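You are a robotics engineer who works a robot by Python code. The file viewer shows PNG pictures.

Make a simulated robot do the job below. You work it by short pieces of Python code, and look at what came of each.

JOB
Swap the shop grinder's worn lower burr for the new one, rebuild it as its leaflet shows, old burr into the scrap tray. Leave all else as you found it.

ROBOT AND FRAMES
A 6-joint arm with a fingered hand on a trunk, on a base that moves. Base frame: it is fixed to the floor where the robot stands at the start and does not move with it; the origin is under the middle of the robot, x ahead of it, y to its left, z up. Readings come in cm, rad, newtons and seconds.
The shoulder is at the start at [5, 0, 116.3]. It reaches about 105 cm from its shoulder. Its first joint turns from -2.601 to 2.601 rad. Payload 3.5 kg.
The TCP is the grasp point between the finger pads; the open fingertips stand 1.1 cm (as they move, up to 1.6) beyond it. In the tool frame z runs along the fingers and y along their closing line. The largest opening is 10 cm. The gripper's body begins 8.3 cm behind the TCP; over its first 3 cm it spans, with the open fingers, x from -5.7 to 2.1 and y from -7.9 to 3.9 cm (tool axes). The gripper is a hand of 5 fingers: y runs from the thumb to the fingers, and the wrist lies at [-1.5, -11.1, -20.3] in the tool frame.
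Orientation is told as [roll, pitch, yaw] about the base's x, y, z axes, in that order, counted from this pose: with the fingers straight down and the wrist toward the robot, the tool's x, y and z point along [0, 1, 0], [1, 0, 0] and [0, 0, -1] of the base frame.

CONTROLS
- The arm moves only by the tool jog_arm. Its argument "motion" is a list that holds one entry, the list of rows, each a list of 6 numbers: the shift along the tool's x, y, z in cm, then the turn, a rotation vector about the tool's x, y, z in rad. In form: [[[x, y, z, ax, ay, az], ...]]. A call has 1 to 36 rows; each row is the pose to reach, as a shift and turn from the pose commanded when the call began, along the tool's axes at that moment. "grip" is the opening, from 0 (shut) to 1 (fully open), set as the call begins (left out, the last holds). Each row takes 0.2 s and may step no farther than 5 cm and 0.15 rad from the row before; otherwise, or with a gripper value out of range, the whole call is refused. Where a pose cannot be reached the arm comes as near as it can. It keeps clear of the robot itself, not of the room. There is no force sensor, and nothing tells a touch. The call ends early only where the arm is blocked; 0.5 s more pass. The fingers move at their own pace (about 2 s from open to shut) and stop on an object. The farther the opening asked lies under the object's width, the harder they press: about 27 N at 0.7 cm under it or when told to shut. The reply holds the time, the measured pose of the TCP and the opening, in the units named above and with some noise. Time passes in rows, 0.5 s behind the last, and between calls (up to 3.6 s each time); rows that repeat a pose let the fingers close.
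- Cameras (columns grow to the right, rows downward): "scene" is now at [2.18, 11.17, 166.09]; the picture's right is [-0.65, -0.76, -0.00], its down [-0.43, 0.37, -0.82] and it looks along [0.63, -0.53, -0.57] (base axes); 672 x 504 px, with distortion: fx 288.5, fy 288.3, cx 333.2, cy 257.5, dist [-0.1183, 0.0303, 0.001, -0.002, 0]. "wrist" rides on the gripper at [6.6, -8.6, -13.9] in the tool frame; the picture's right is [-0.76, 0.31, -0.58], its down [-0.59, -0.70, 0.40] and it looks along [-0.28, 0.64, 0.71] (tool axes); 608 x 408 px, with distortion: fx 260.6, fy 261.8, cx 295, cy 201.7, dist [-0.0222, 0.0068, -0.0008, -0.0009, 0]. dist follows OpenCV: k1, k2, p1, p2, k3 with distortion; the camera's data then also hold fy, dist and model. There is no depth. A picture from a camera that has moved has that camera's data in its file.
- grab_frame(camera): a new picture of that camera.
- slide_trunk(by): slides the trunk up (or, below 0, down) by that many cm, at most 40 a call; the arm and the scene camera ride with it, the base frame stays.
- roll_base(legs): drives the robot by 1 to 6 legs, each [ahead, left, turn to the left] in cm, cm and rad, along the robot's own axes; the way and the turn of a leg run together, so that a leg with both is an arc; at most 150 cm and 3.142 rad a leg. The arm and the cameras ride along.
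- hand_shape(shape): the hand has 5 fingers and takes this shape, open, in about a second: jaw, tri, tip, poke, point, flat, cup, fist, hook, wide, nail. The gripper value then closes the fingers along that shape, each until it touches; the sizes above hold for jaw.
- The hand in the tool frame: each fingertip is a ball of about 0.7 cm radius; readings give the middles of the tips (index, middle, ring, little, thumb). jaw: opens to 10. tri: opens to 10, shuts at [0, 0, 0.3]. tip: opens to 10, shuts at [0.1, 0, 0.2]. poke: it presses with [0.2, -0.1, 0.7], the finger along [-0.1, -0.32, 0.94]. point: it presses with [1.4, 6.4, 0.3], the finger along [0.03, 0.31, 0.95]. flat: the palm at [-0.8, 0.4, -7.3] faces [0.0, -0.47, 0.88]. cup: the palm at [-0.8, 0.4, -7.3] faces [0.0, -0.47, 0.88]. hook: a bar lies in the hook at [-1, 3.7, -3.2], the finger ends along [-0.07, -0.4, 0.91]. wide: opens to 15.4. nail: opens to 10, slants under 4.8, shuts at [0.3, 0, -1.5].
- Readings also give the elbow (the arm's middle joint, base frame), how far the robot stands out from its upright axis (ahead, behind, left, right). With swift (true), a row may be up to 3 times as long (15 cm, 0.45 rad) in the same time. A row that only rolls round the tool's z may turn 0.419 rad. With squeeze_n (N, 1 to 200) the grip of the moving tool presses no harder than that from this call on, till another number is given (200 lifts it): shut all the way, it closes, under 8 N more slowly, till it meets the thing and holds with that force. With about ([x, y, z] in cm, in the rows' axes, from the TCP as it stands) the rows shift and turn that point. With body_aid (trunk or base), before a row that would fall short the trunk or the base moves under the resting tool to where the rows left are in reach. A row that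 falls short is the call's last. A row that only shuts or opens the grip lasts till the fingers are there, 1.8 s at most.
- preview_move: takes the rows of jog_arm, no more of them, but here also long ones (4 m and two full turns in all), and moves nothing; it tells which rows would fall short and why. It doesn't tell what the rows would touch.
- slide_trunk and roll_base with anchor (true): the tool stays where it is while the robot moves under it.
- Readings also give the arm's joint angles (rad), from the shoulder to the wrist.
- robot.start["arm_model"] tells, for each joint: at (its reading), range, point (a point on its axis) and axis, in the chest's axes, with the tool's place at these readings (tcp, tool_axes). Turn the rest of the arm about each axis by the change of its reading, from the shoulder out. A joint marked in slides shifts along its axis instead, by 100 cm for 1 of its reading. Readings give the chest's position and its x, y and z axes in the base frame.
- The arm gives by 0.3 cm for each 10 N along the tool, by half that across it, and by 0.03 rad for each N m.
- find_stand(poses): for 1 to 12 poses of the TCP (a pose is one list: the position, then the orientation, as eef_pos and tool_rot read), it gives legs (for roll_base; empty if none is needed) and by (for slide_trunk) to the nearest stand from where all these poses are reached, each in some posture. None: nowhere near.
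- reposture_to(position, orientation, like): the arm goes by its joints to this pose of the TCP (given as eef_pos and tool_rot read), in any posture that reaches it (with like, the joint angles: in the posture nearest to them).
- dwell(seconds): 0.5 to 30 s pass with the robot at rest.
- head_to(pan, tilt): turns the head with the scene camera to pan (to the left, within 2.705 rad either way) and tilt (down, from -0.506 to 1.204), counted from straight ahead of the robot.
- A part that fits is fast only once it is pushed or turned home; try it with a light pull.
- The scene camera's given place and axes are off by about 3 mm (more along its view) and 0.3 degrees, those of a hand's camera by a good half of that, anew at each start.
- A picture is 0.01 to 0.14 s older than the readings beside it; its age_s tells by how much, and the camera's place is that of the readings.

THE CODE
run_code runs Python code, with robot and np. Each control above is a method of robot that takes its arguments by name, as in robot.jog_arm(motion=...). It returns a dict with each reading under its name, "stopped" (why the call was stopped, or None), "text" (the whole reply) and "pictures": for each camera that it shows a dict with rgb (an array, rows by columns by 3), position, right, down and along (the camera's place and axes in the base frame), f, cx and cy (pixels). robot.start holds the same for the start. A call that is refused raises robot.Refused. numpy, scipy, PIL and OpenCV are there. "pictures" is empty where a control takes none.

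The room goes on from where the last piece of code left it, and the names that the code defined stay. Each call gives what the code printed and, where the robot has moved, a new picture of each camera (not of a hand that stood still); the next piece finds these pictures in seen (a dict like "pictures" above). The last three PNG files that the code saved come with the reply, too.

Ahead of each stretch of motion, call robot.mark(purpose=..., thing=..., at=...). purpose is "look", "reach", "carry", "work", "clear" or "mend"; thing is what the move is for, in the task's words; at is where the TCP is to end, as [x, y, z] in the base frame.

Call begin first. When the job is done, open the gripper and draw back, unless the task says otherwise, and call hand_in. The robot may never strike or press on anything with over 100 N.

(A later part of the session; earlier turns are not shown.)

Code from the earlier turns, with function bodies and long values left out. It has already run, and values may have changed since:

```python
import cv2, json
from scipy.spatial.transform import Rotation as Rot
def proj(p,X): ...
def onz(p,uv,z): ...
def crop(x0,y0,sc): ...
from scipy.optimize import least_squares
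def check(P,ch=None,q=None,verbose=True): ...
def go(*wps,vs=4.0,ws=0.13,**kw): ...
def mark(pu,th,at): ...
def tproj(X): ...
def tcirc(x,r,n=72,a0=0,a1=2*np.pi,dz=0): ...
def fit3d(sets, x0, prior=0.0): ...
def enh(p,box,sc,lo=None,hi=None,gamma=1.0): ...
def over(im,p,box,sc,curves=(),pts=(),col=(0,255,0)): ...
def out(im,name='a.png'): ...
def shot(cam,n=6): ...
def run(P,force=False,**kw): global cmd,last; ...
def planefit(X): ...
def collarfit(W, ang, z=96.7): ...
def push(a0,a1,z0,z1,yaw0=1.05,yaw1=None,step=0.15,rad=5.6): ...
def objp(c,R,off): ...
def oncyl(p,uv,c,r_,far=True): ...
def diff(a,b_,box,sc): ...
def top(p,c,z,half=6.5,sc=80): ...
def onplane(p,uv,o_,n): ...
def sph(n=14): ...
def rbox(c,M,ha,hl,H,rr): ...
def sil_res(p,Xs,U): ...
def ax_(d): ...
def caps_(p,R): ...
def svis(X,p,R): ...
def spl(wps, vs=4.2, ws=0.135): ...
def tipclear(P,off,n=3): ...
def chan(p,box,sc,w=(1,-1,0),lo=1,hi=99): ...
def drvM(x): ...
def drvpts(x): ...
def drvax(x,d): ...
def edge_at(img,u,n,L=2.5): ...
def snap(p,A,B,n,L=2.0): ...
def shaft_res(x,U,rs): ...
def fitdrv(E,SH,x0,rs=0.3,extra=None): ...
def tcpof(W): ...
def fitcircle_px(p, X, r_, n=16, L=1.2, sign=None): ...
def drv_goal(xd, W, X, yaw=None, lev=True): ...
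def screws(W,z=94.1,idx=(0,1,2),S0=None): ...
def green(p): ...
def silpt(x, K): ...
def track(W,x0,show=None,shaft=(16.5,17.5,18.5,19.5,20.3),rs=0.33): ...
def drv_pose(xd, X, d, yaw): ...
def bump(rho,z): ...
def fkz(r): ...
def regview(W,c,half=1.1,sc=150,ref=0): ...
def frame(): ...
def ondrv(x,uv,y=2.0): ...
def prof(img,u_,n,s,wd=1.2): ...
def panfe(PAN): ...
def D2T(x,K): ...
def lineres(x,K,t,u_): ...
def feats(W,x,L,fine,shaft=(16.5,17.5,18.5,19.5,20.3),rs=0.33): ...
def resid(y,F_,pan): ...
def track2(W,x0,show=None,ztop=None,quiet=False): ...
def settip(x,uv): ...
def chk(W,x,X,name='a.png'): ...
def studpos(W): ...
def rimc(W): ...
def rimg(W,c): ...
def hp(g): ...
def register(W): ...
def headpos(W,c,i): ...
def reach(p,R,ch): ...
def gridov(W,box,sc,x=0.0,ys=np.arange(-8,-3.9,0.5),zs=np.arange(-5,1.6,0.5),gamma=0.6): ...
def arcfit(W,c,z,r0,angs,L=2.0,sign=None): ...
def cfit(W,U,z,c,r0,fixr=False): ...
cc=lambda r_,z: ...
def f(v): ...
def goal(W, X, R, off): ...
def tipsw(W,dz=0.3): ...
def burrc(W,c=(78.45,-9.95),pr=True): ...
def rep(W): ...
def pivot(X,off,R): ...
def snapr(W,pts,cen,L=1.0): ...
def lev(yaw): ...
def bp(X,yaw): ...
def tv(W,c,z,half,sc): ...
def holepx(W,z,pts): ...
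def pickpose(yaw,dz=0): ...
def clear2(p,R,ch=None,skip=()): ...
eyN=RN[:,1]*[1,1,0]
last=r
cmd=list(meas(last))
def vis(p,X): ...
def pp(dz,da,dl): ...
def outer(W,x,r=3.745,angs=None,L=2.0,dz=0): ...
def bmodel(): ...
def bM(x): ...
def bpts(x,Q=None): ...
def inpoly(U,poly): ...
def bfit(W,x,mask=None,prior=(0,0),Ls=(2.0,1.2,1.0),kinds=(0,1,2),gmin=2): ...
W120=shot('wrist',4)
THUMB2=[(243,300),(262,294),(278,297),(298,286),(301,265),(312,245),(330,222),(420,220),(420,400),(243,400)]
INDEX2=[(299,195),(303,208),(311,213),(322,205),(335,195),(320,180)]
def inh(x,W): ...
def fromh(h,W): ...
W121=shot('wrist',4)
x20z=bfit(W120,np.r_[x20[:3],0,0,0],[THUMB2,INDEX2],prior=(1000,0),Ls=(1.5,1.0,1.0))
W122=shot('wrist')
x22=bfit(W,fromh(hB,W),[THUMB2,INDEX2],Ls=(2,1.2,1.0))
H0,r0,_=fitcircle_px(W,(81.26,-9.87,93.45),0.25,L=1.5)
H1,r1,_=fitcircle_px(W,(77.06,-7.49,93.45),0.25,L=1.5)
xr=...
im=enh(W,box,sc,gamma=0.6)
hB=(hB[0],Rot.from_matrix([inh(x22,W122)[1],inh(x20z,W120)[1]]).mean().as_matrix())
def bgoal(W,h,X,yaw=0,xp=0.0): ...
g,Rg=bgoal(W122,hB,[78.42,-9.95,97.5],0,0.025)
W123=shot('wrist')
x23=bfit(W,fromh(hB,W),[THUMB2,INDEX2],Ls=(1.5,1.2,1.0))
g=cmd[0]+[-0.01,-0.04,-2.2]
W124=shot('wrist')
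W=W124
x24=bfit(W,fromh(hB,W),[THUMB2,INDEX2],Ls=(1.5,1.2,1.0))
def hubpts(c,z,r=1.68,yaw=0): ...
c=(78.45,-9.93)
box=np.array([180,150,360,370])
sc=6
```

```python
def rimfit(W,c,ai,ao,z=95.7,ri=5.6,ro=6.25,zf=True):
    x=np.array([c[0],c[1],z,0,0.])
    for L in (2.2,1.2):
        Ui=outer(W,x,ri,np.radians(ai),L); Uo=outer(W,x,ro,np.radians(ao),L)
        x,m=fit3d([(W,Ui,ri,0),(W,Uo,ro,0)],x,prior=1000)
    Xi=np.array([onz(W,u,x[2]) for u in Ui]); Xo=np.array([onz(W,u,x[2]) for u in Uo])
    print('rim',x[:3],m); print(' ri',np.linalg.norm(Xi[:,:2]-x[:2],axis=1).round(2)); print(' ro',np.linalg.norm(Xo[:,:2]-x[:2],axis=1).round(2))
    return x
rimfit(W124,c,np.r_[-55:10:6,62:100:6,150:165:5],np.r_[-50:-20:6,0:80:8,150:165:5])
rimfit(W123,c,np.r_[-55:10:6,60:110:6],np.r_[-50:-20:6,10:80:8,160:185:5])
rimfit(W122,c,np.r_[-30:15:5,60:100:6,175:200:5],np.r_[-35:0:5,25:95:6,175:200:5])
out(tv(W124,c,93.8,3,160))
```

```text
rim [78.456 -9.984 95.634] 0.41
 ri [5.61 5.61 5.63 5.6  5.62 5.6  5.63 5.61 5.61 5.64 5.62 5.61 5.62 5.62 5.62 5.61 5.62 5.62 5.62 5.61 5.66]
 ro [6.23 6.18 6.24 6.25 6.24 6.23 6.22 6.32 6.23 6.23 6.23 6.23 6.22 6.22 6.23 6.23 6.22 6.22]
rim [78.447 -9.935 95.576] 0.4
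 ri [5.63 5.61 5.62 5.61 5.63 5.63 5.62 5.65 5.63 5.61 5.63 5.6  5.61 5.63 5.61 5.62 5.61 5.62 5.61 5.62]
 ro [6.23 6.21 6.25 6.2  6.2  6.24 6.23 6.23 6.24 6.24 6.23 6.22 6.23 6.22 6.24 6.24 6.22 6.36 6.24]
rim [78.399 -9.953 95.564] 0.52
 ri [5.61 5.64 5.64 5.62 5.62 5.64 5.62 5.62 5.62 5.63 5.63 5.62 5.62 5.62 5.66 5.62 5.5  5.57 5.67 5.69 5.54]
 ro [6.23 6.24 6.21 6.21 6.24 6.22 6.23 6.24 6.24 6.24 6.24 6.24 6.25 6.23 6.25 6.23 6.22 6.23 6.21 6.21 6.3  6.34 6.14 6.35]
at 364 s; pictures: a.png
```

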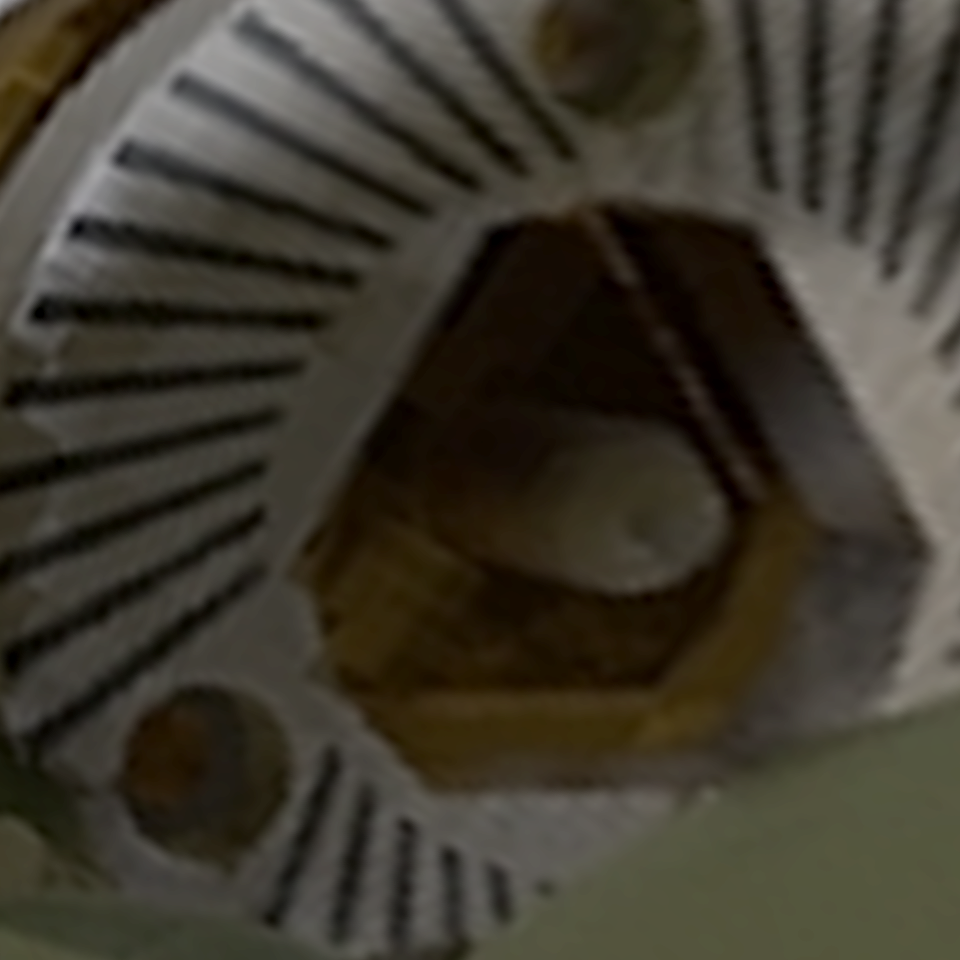

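```python
g=cmd[0]+[0.08,-0.03,-0.5]
go((cmd[0]+[0.08,-0.03,-0.15],cmd[1]),(g,cmd[1]),vs=0.2)
W125=shot('wrist'); W=W125; print(last['fingertips'])
x25=bfit(W,fromh(hB,W),[THUMB2,INDEX2],Ls=(1.5,1.2,1.0)); print(inh(x25,W)[0])
xr=rimfit(W,c,np.r_[-55:10:6,62:100:6],np.r_[-50:-20:6,0:80:8,150:165:5],ri=5.62,ro=6.23)
box=np.array([180,140,360,370]); sc=5.5
out(over(enh(W,box,sc,gamma=0.6),W,box,sc,[bpts(x25)],[x25[:3]]))
```

```text
t 364.7 pos [78.458 -9.809 94.42 ] err [ 0.153 -0.021 -0.07 ] rerr [-1.  3. -1.] gap 7.54 q [-0.339, 1.463, 0.0, 0.017, -0.565, -1.415, 1.524]
[[0.04, 4.46, 0.25], [-0.83, -1.54, -4.88], [-2.37, -1.86, -5.5], [-3.24, -1.68, -6.36], [-0.07, -4.0, 0.3]]
bfit [78.418 -9.966 94.62 ] tilt [ 2.5 -0.7] yaw 0.2 n 80 rms 0.41
[ 0.001  0.13  -0.082]
rim [78.435 -9.886 95.648] 0.15
 ri [5.62 5.63 5.62 5.62 5.64 5.61 5.65 5.61 5.61 5.61 5.63 5.63 5.63 5.6  5.61 5.61 5.62 5.62]
 ro [6.22 6.2  6.21 6.22 6.25 6.23 6.24 6.22 6.23 6.23 6.23 6.24 6.22 6.23 6.24 6.24 6.22 6.24]
at 365 s; pictures: scene, wrist, a.png
```

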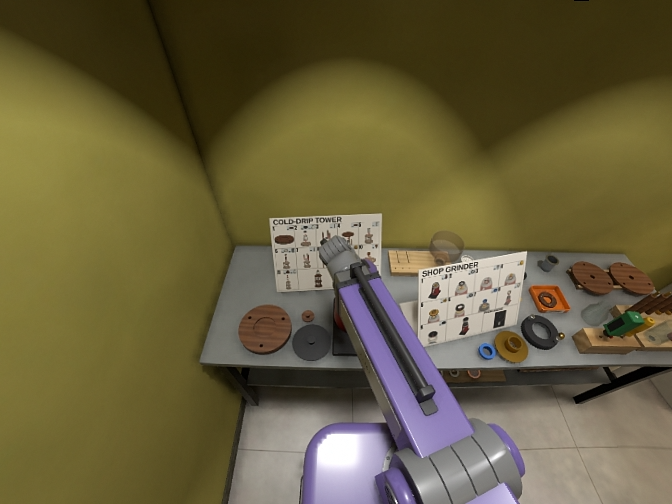

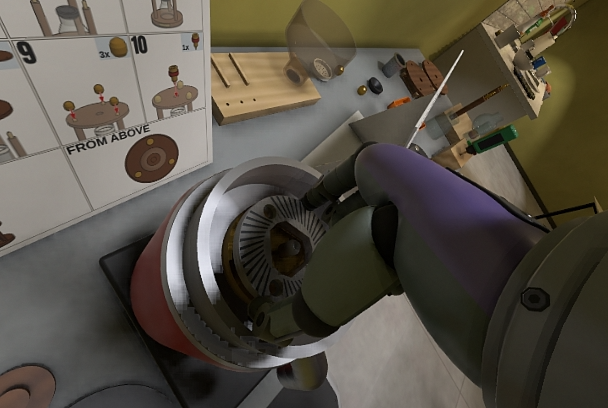

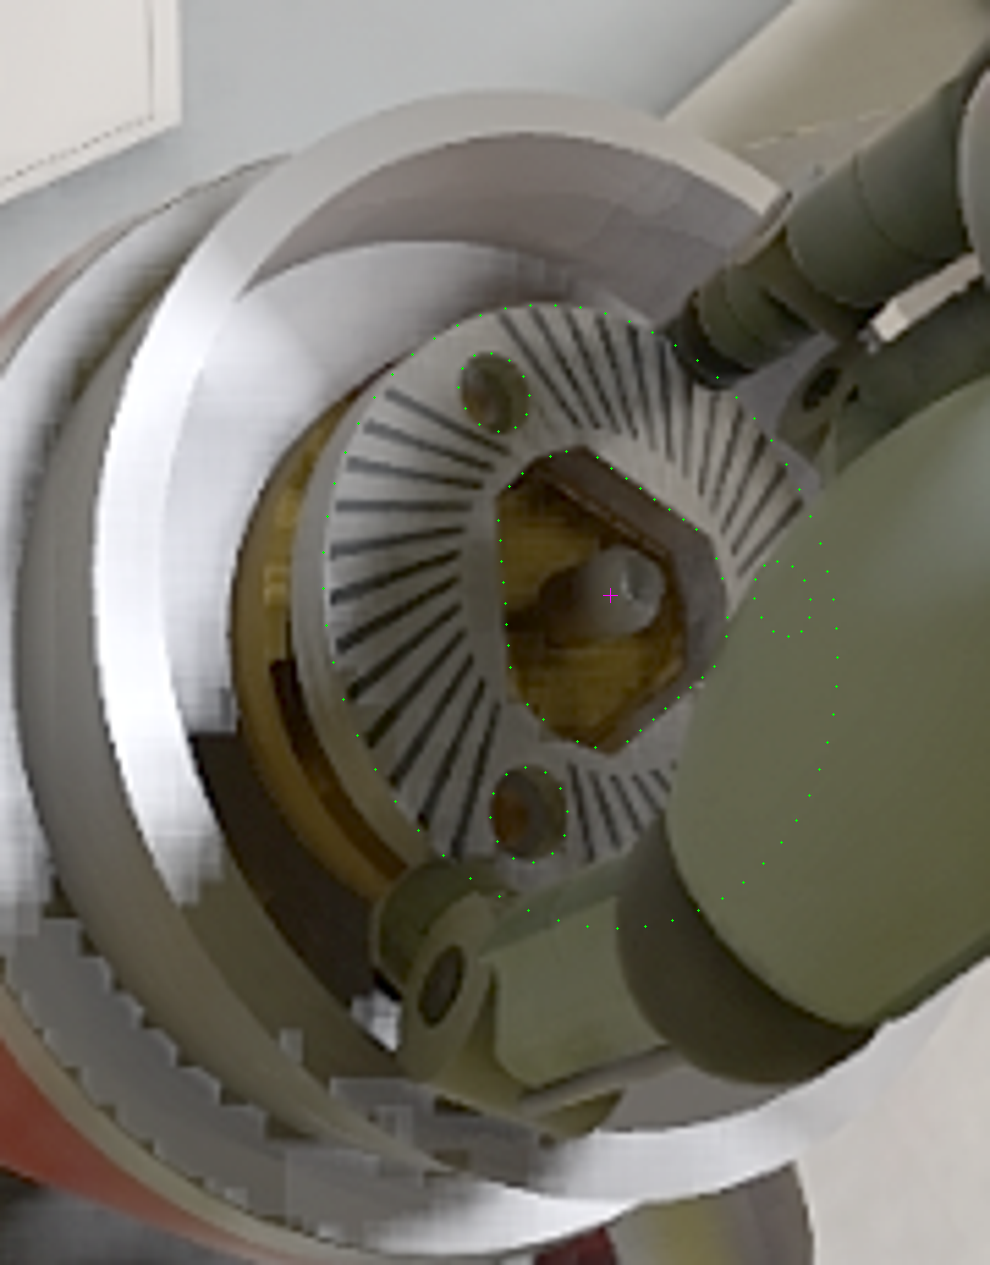

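```python
g=cmd[0]+[0.0,0.04,-0.3]
go((g,cmd[1]),vs=0.15)
W126=shot('wrist'); W=W126; print(last['fingertips'])
x26=bfit(W,fromh(hB,W),[THUMB2,INDEX2],Ls=(1.5,1.2,1.0)); print(inh(x26,W)[0])
xr=rimfit(W,c,np.r_[-55:10:6,62:100:6],np.r_[-50:-20:6,0:80:8,150:165:5],ri=5.62,ro=6.23)
box=np.array([180,140,360,370]); sc=5.5
out(over(enh(W,box,sc,gamma=0.6),W,box,sc,[bpts(x26)],[x26[:3]]))
```

```text
t 365.4 pos [78.439 -9.783 94.39 ] err [ 0.135 -0.035  0.2  ] rerr [ 3.  5. -1.] gap 7.61 q [-0.339, 1.463, 0.0, 0.017, -0.562, -1.415, 1.522]
[[0.04, 4.46, 0.25], [-0.83, -1.54, -4.88], [-2.37, -1.86, -5.5], [-3.24, -1.68, -6.36], [-0.05, -3.89, 0.32]]
bfit [78.515 -9.954 94.466] tilt [ 2.3 -0.4] yaw 0.0 n 78 rms 0.37
[-0.009  0.17  -0.105]
rim [78.539 -9.872 95.506] 0.16
 ri [5.6  5.61 5.61 5.61 5.6  5.64 5.62 5.62 5.62 5.61 5.63 5.61 5.61 5.61 5.62 5.63 5.62 5.62]
 ro [6.22 6.22 6.24 6.28 6.22 6.23 6.24 6.25 6.23 6.23 6.22 6.23 6.23 6.22 6.23 6.24 6.23 6.22]
at 365 s; pictures: scene, wrist, a.png
```

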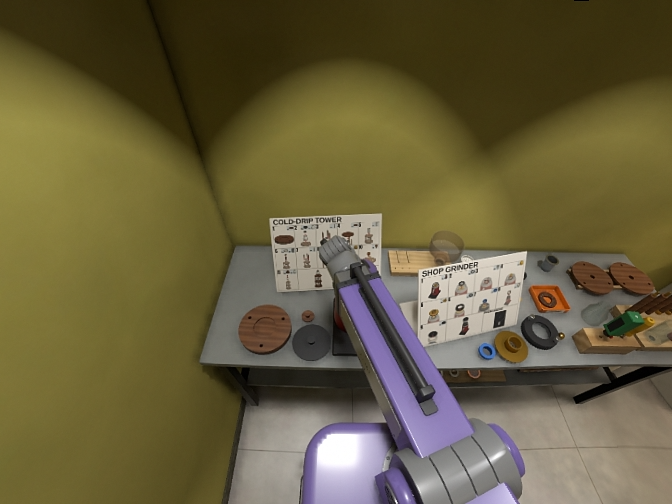

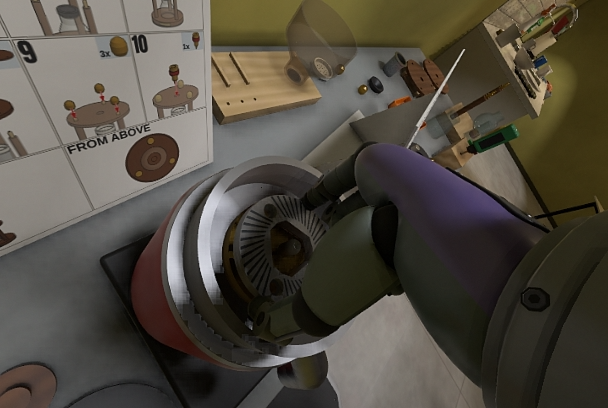

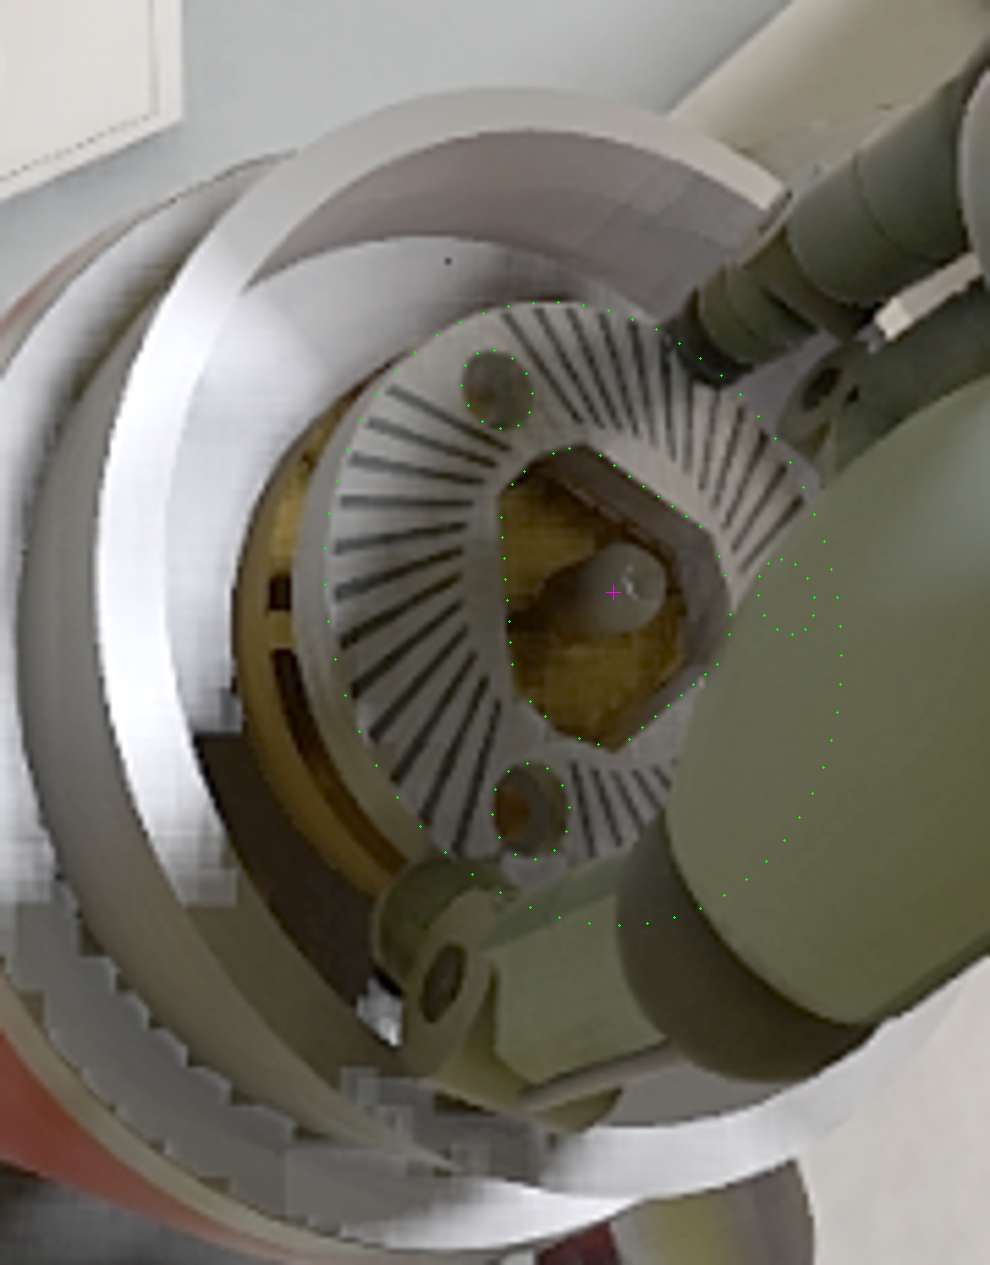

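```python
mark('work','new lower burr',cmd[0])
r=run([(cmd[0]+[0,0,0.2],cmd[1])]*4,grip=0,squeeze_n=1); print(r['fingertips'])
W127=shot('wrist'); W=W127
x27=bfit(W,fromh(hB,W),[THUMB2,INDEX2],Ls=(3,2,1.2,1.0)); print(inh(x27,W)[0])
xr=rimfit(W,c,np.r_[-55:10:6,62:100:6],np.r_[-50:-20:6,0:80:8,150:165:5],ri=5.62,ro=6.23)
box=np.array([180,140,360,370]); sc=5.5
out(over(enh(W,box,sc,gamma=0.6),W,box,sc,[bpts(x27)],[x27[:3]]))
```

```text
t 366.7 pos [78.305 -9.75  94.43 ] err [ 0.    -0.002  0.04 ] rerr [ 2.  7. -1.] gap 7.77 q [-0.34, 1.464, 0.0, 0.017, -0.562, -1.417, 1.522]
[[0.04, 4.62, 0.2], [-0.88, -1.38, -3.83], [-2.29, -1.74, -4.55], [-3.24, -1.68, -5.39], [-0.05, -3.89, 0.32]]
bfit [78.374 -9.957 94.582] tilt [ 2.8 -0.3] yaw 0.1 n 74 rms 0.38
[ 0.01   0.232 -0.077]
rim [78.361 -9.881 95.584] 0.16
 ri [5.63 5.61 5.65 5.61 5.6  5.65 5.62 5.63 5.63 5.61 5.63 5.63 5.63 5.61 5.61 5.62 5.62 5.62]
 ro [6.21 6.23 6.22 6.19 6.23 6.23 6.23 6.23 6.23 6.23 6.22 6.22 6.22 6.23 6.24 6.24 6.23 6.23]
at 367 s; pictures: scene, wrist, a.png
```

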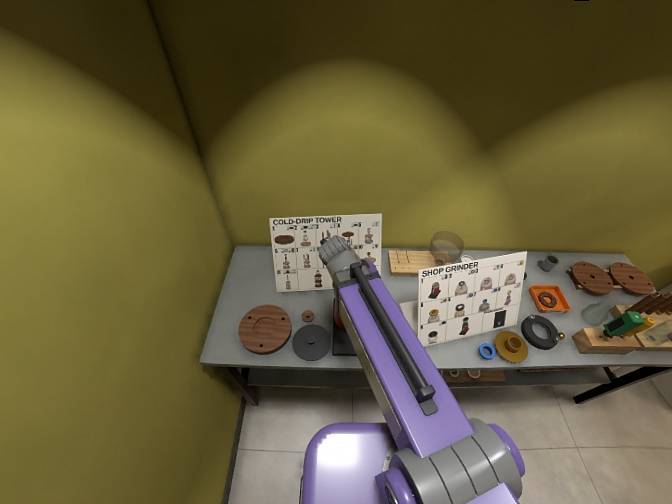

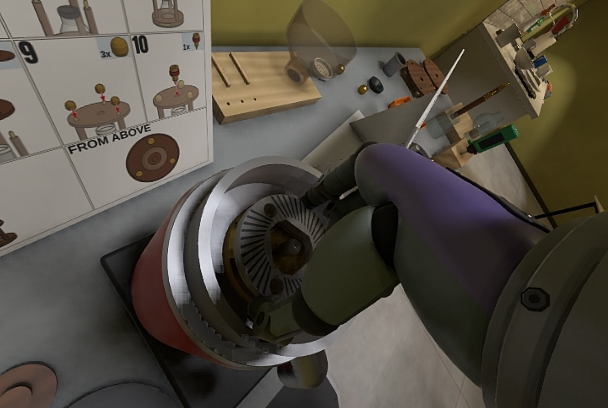

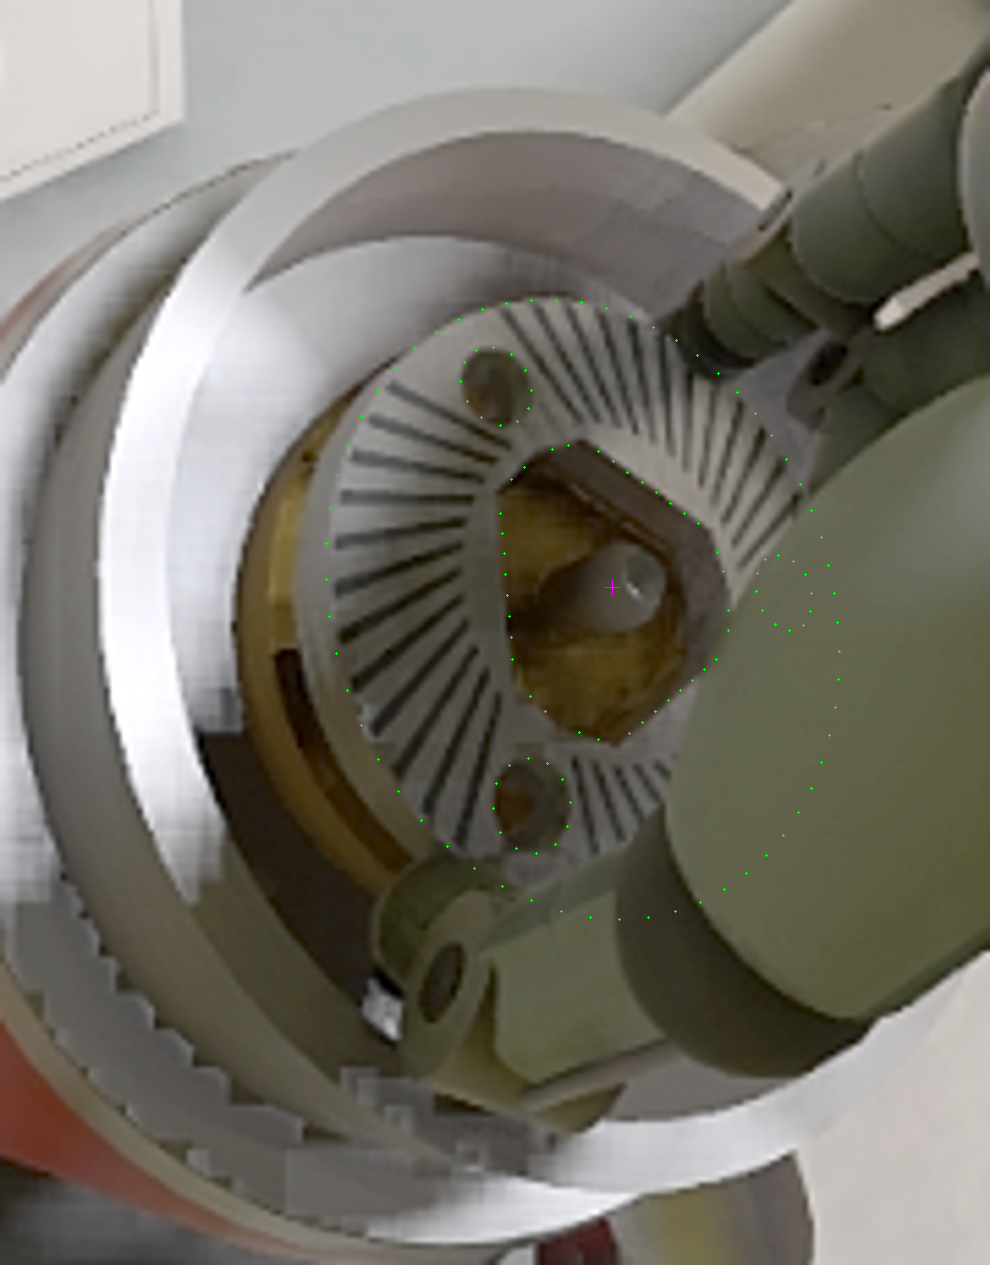

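```python
p0=cmd[0].copy()
mark('clear','new lower burr',p0+0.45*eyN)
r=run([(p0+0.25*eyN+[0,0,0.05],cmd[1]),(p0+0.45*eyN+[0,0,0.12],cmd[1]),(p0+0.45*eyN+[0,0,0.12],cmd[1])],grip=0.76); print(r['fingertips'])
W128=shot('wrist'); W=W128
xr=rimfit(W,c,np.r_[-55:10:6,62:100:6],np.r_[-50:-20:6,0:80:8,150:165:5],ri=5.62,ro=6.23)
x28=bfit(W,np.r_[xr[:2],xr[2]-1.35,0,0,0],[THUMB2,INDEX2],Ls=(3,2,1.2,1.0)); print(inh(x28,W)[0])
box=np.array([180,140,360,370]); sc=5.5
out(over(enh(W,box,sc,gamma=0.6),W,box,sc,[bpts(x28)],[x28[:3]]))
```

```text
t 367.7 pos [78.385 -9.987 94.59 ] err [-0.123  0.162  0.08 ] rerr [-1.  2.  1.] gap 7.55 q [-0.332, 1.466, 0.0, 0.017, -0.565, -1.414, 1.515]
[[-0.01, 4.43, 0.26], [-0.77, -1.28, -3.45], [-2.29, -1.81, -4.35], [-3.3, -1.67, -5.12], [-0.03, -4.23, 0.36]]
rim [78.48  -9.949 95.716] 0.19
 ri [5.62 5.61 5.63 5.62 5.63 5.61 5.63 5.62 5.61 5.61 5.62 5.63 5.62 5.63 5.61 5.63 5.62 5.62]
 ro [6.22 6.2  6.25 6.31 6.23 6.23 6.23 6.22 6.23 6.24 6.23 6.22 6.23 6.23 6.23 6.24 6.22 6.22]
bfit [78.515 -9.637 94.747] tilt [ 5.1 -0.5] yaw -3.6 n 58 rms 0.42
[ 0.19  -0.467  0.041]
at 368 s; pictures: scene, wrist, a.png
```

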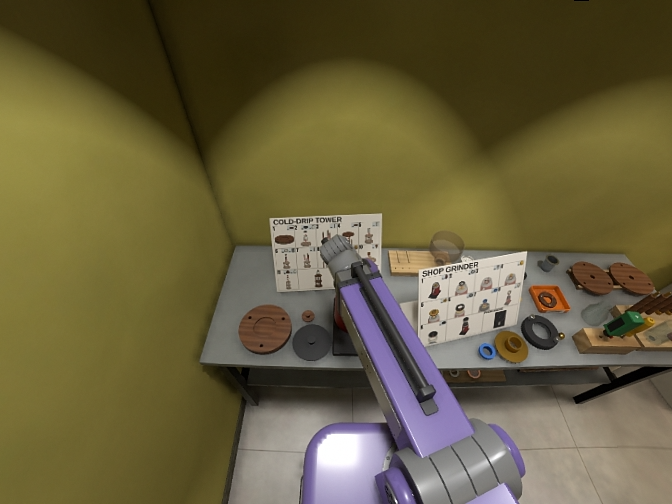

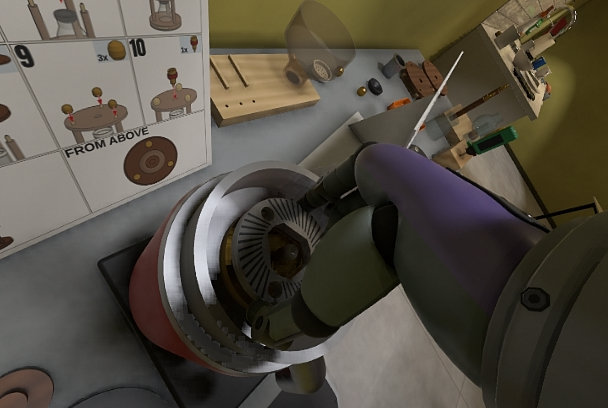

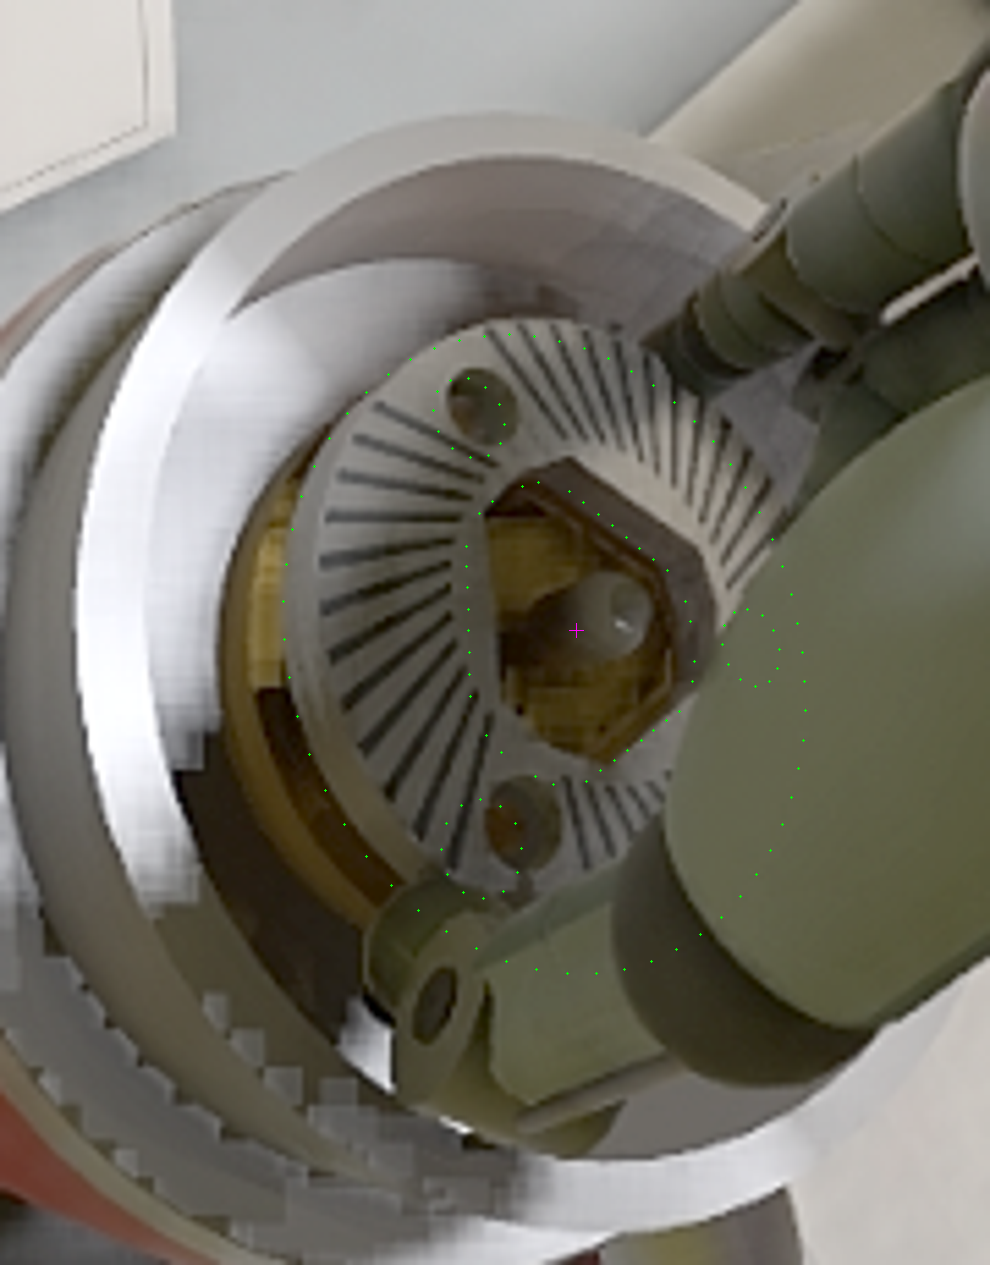

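```python
W=W128
x28=bfit(W,fromh(hB,W),[THUMB2,INDEX2],Ls=(2,1.5,1.2,1.0)); print(inh(x28,W)[0], x28[:3]-xr[:3])
box=np.array([215,170,345,350]); sc=7
out(over(enh(W,box,sc,gamma=0.6),W,box,sc,[bpts(x28)],[x28[:3]]))
out(np.hstack([enh(w_,np.array([280,150,350,240]),7,gamma=0.6) for w_ in (W126,W128)]),'b.png')
out(np.hstack([enh(w_,np.array([230,285,315,365]),7,gamma=0.6) for w_ in (W126,W128)]),'c.png')
```

```text
bfit [ 78.558 -10.148  94.886] tilt [2.4 2.1] yaw -1.3 n 47 rms 0.41
[-0.011 -0.009 -0.137] [ 0.078 -0.199 -0.83 ]
at 368 s; pictures: a.png, b.png, c.png
```

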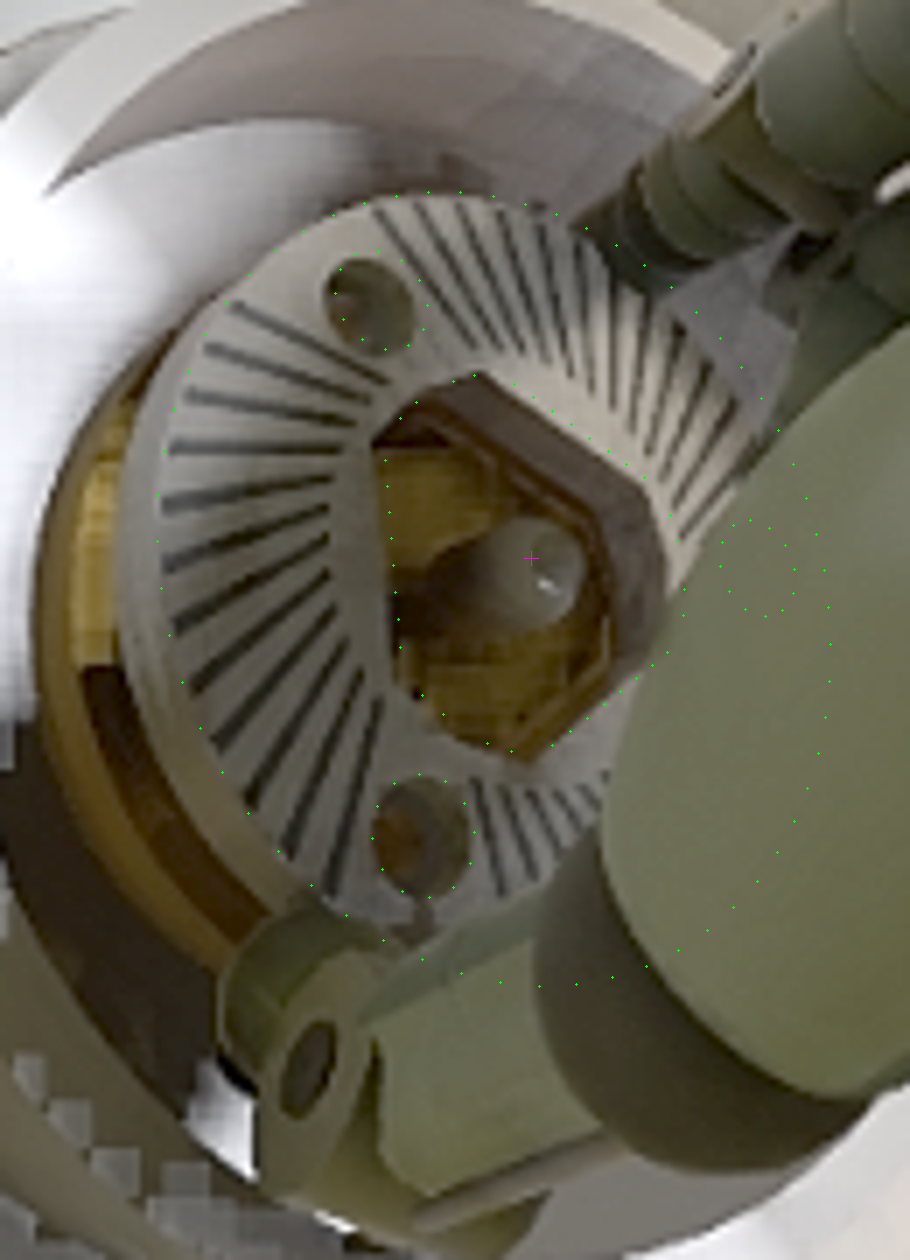

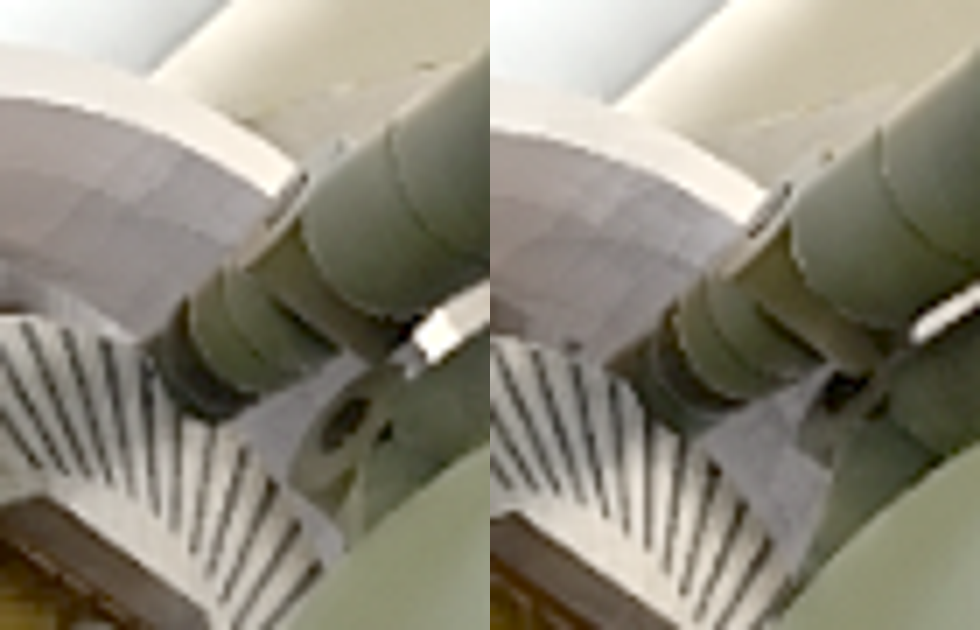

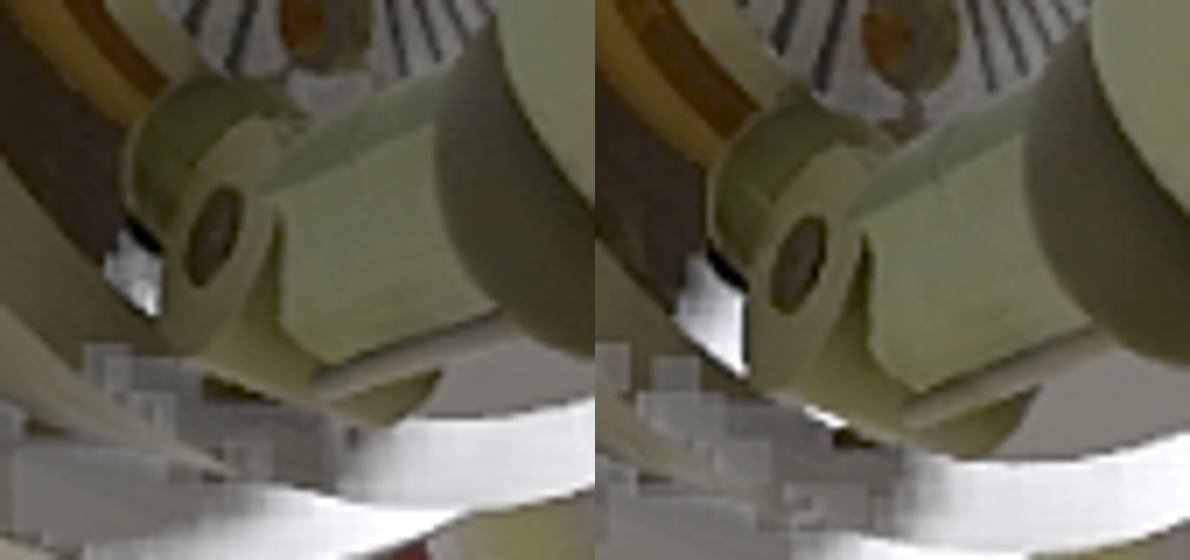

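```python
def pol(r,a): return [r*np.cos(np.radians(a)),r*np.sin(np.radians(a)),0]
def bpnp(W,pts,cr,x0):
    Q=np.array([pol(r,a) for r,a,_ in pts]); U=np.array([cr(*u) for _,_,u in pts])
    o=least_squares(lambda x:(proj(W,bpts(x,Q))-U).ravel(),x0); print('pnp',o.x[:3],np.degrees(o.x[3:]).round(1),np.abs(o.fun).max().round(2)); return o.x
x=bpnp(W128,[(2.82,0,(369,305)),(2.82,120,(420,837)),(1.86,24,(373,440)),(1.86,-24,(480,372)),(1.86,-96,(640,485)),(1.86,144,(524,765)),(1.86,96,(393,688))],crop(215,170,7),x27)
x28=bfit(W128,x,[THUMB2,INDEX2],Ls=(1.2,1.0,0.8)); print(inh(x28,W)[0], x28[:3]-xr[:3])
out(over(enh(W,box,sc,gamma=0.6),W,box,sc,[bpts(x28)],[x28[:3]]))
```

```text
pnp [ 78.576 -10.178  94.612] [ 3.3 -1.7  1.5] 0.69
bfit [ 78.576 -10.234  94.584] tilt [3.9 0.6] yaw 0.8 n 72 rms 0.31
[-0.034  0.101  0.157] [ 0.096 -0.285 -1.132]
at 368 s; pictures: a.png
```

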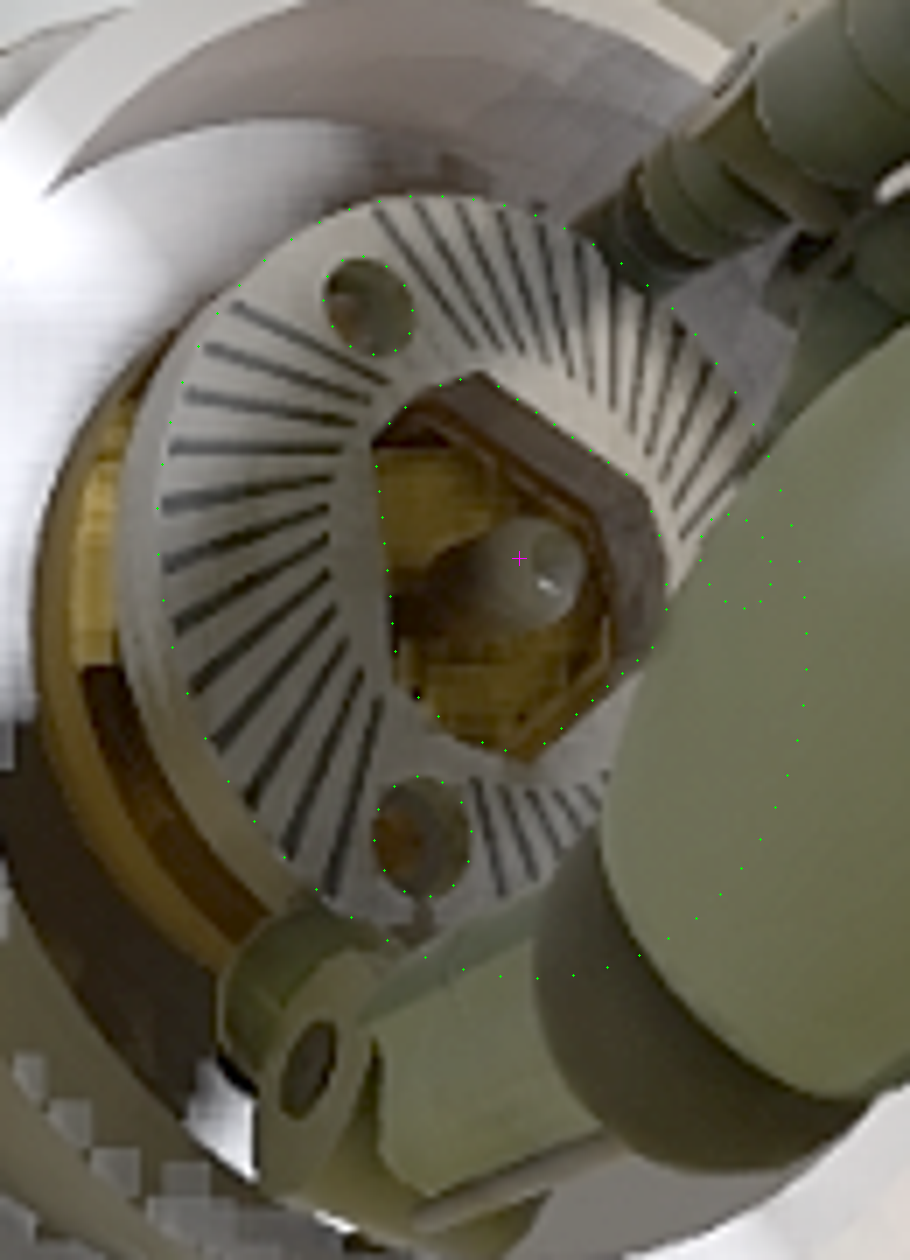

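```python
off=np.array([0,4.43,0.5]); X0=cmd[0]+cmd[1]@off; R0_=cmd[1].copy(); ax=-np.cross(eyN,[0,0,1])
P=[]
for s,t in ((0.5,0.2),(0.85,0.5),(1,0.8),(1,1)):
    R=Rot.from_rotvec(0.08*s*ax).as_matrix()@R0_; P.append(pivot(X0-0.5*t*eyN,off,R))
print([ (p.round(2),R[2,1].round(3)) for p,R in P]); check(P)
mark('mend','new lower burr',P[-1][0])
r=run(P); print(r['fingertips'])
W129=shot('wrist'); W=W129
xr=rimfit(W,c,np.r_[-55:10:6,62:100:6],np.r_[-50:-20:6,0:80:8,150:165:5],ri=5.62,ro=6.23)
x29=np.r_[xr[:2],xr[2]-1.37,0,0,0]
box=np.array([215,170,345,350]); sc=7
out(over(enh(W,box,sc,gamma=0.6),W,box,sc,[bpts(x29)],[x29[:3]]))
```

```text
[(array([ 78.48, -10.09,  94.68]), np.float64(-0.12)), (array([78.43, -9.99, 94.8 ]), np.float64(-0.148)), (array([78.36, -9.87, 94.86]), np.float64(-0.16)), (array([78.32, -9.78, 94.86]), np.float64(-0.16))]
3 / 4 [78.319 -9.777 94.856] q [-0.304  1.484  0.     0.018 -0.483 -1.417  1.471]  []
t 368.8 pos [78.252 -9.891 94.89 ] err [-0.067 -0.114  0.034] rerr [-4. -1.  1.] gap 7.62 q [-0.307, 1.485, 0.0, 0.017, -0.487, -1.421, 1.475]
[[0.05, 4.57, 0.14], [-0.83, -1.21, -3.42], [-2.29, -1.81, -4.35], [-3.26, -1.71, -5.04], [-0.03, -4.09, 0.32]]
rim [78.429 -9.768 95.6  ] 0.44
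 ri [5.56 5.6  5.58 5.62 5.58 5.62 5.59 5.62 5.63 5.64 5.63 5.62 5.62 5.62 5.61 5.55 5.6  5.62]
 ro [6.19 6.18 6.31 6.21 6.24 6.23 6.29 6.25 6.26 6.25 6.25 6.24 6.23 6.19 6.22 6.26 6.25 6.24]
at 369 s; pictures: scene, wrist, a.png
```

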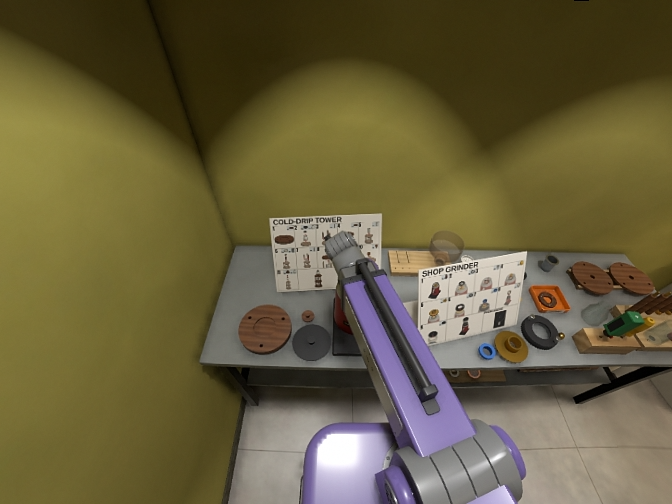

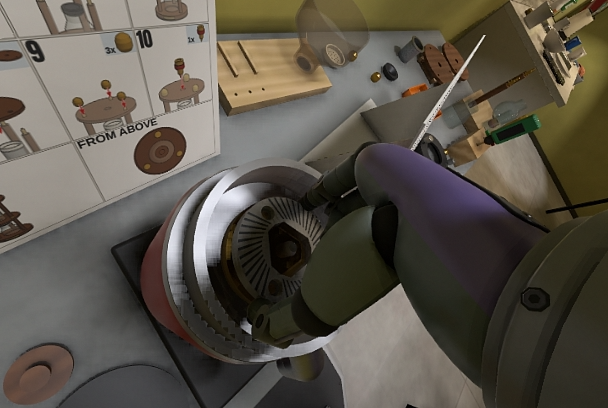

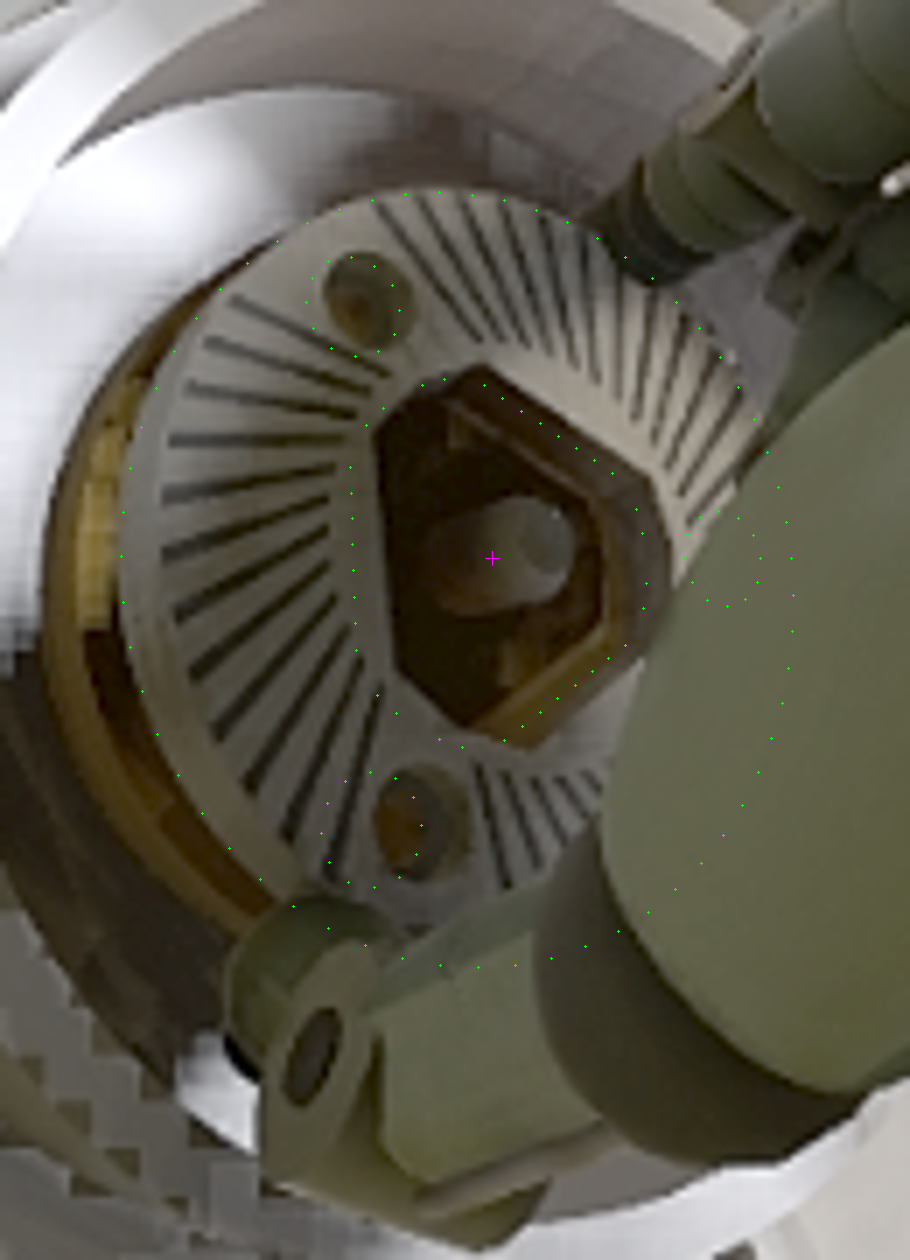

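```python
W=W129
x29=bfit(W,fromh(inh(x28,W128),W),[THUMB2,INDEX2],Ls=(1.5,1.2,1.0)); print(inh(x29,W)[0], x29[:3]-xr[:3])
xr=rimfit(W,xr,np.r_[-55:10:6,62:100:6],np.r_[-50:-20:6,0:80:8,150:165:5],z=xr[2],ri=5.62,ro=6.23); print(x29[:3]-xr[:3])
out(over(enh(W,box,sc,gamma=0.6),W,box,sc,[bpts(x29),hubpts(xr,xr[2]-1.95)],[x29[:3]]))
```

```text
bfit [78.431 -9.783 94.816] tilt [6.7 4.2] yaw 0.3 n 81 rms 0.39
[-0.     0.166  0.084] [ 0.002 -0.014 -0.784]
rim [78.442 -9.71  95.6  ] 0.29
 ri [5.61 5.61 5.61 5.62 5.62 5.62 5.6  5.63 5.61 5.62 5.63 5.6  5.62 5.61 5.62 5.63 5.61 5.63]
 ro [6.22 6.23 6.32 6.21 6.24 6.23 6.3  6.22 6.23 6.23 6.21 6.23 6.23 6.23 6.23 6.23 6.23 6.22]
[-0.011 -0.073 -0.783]
at 369 s; pictures: a.png
```

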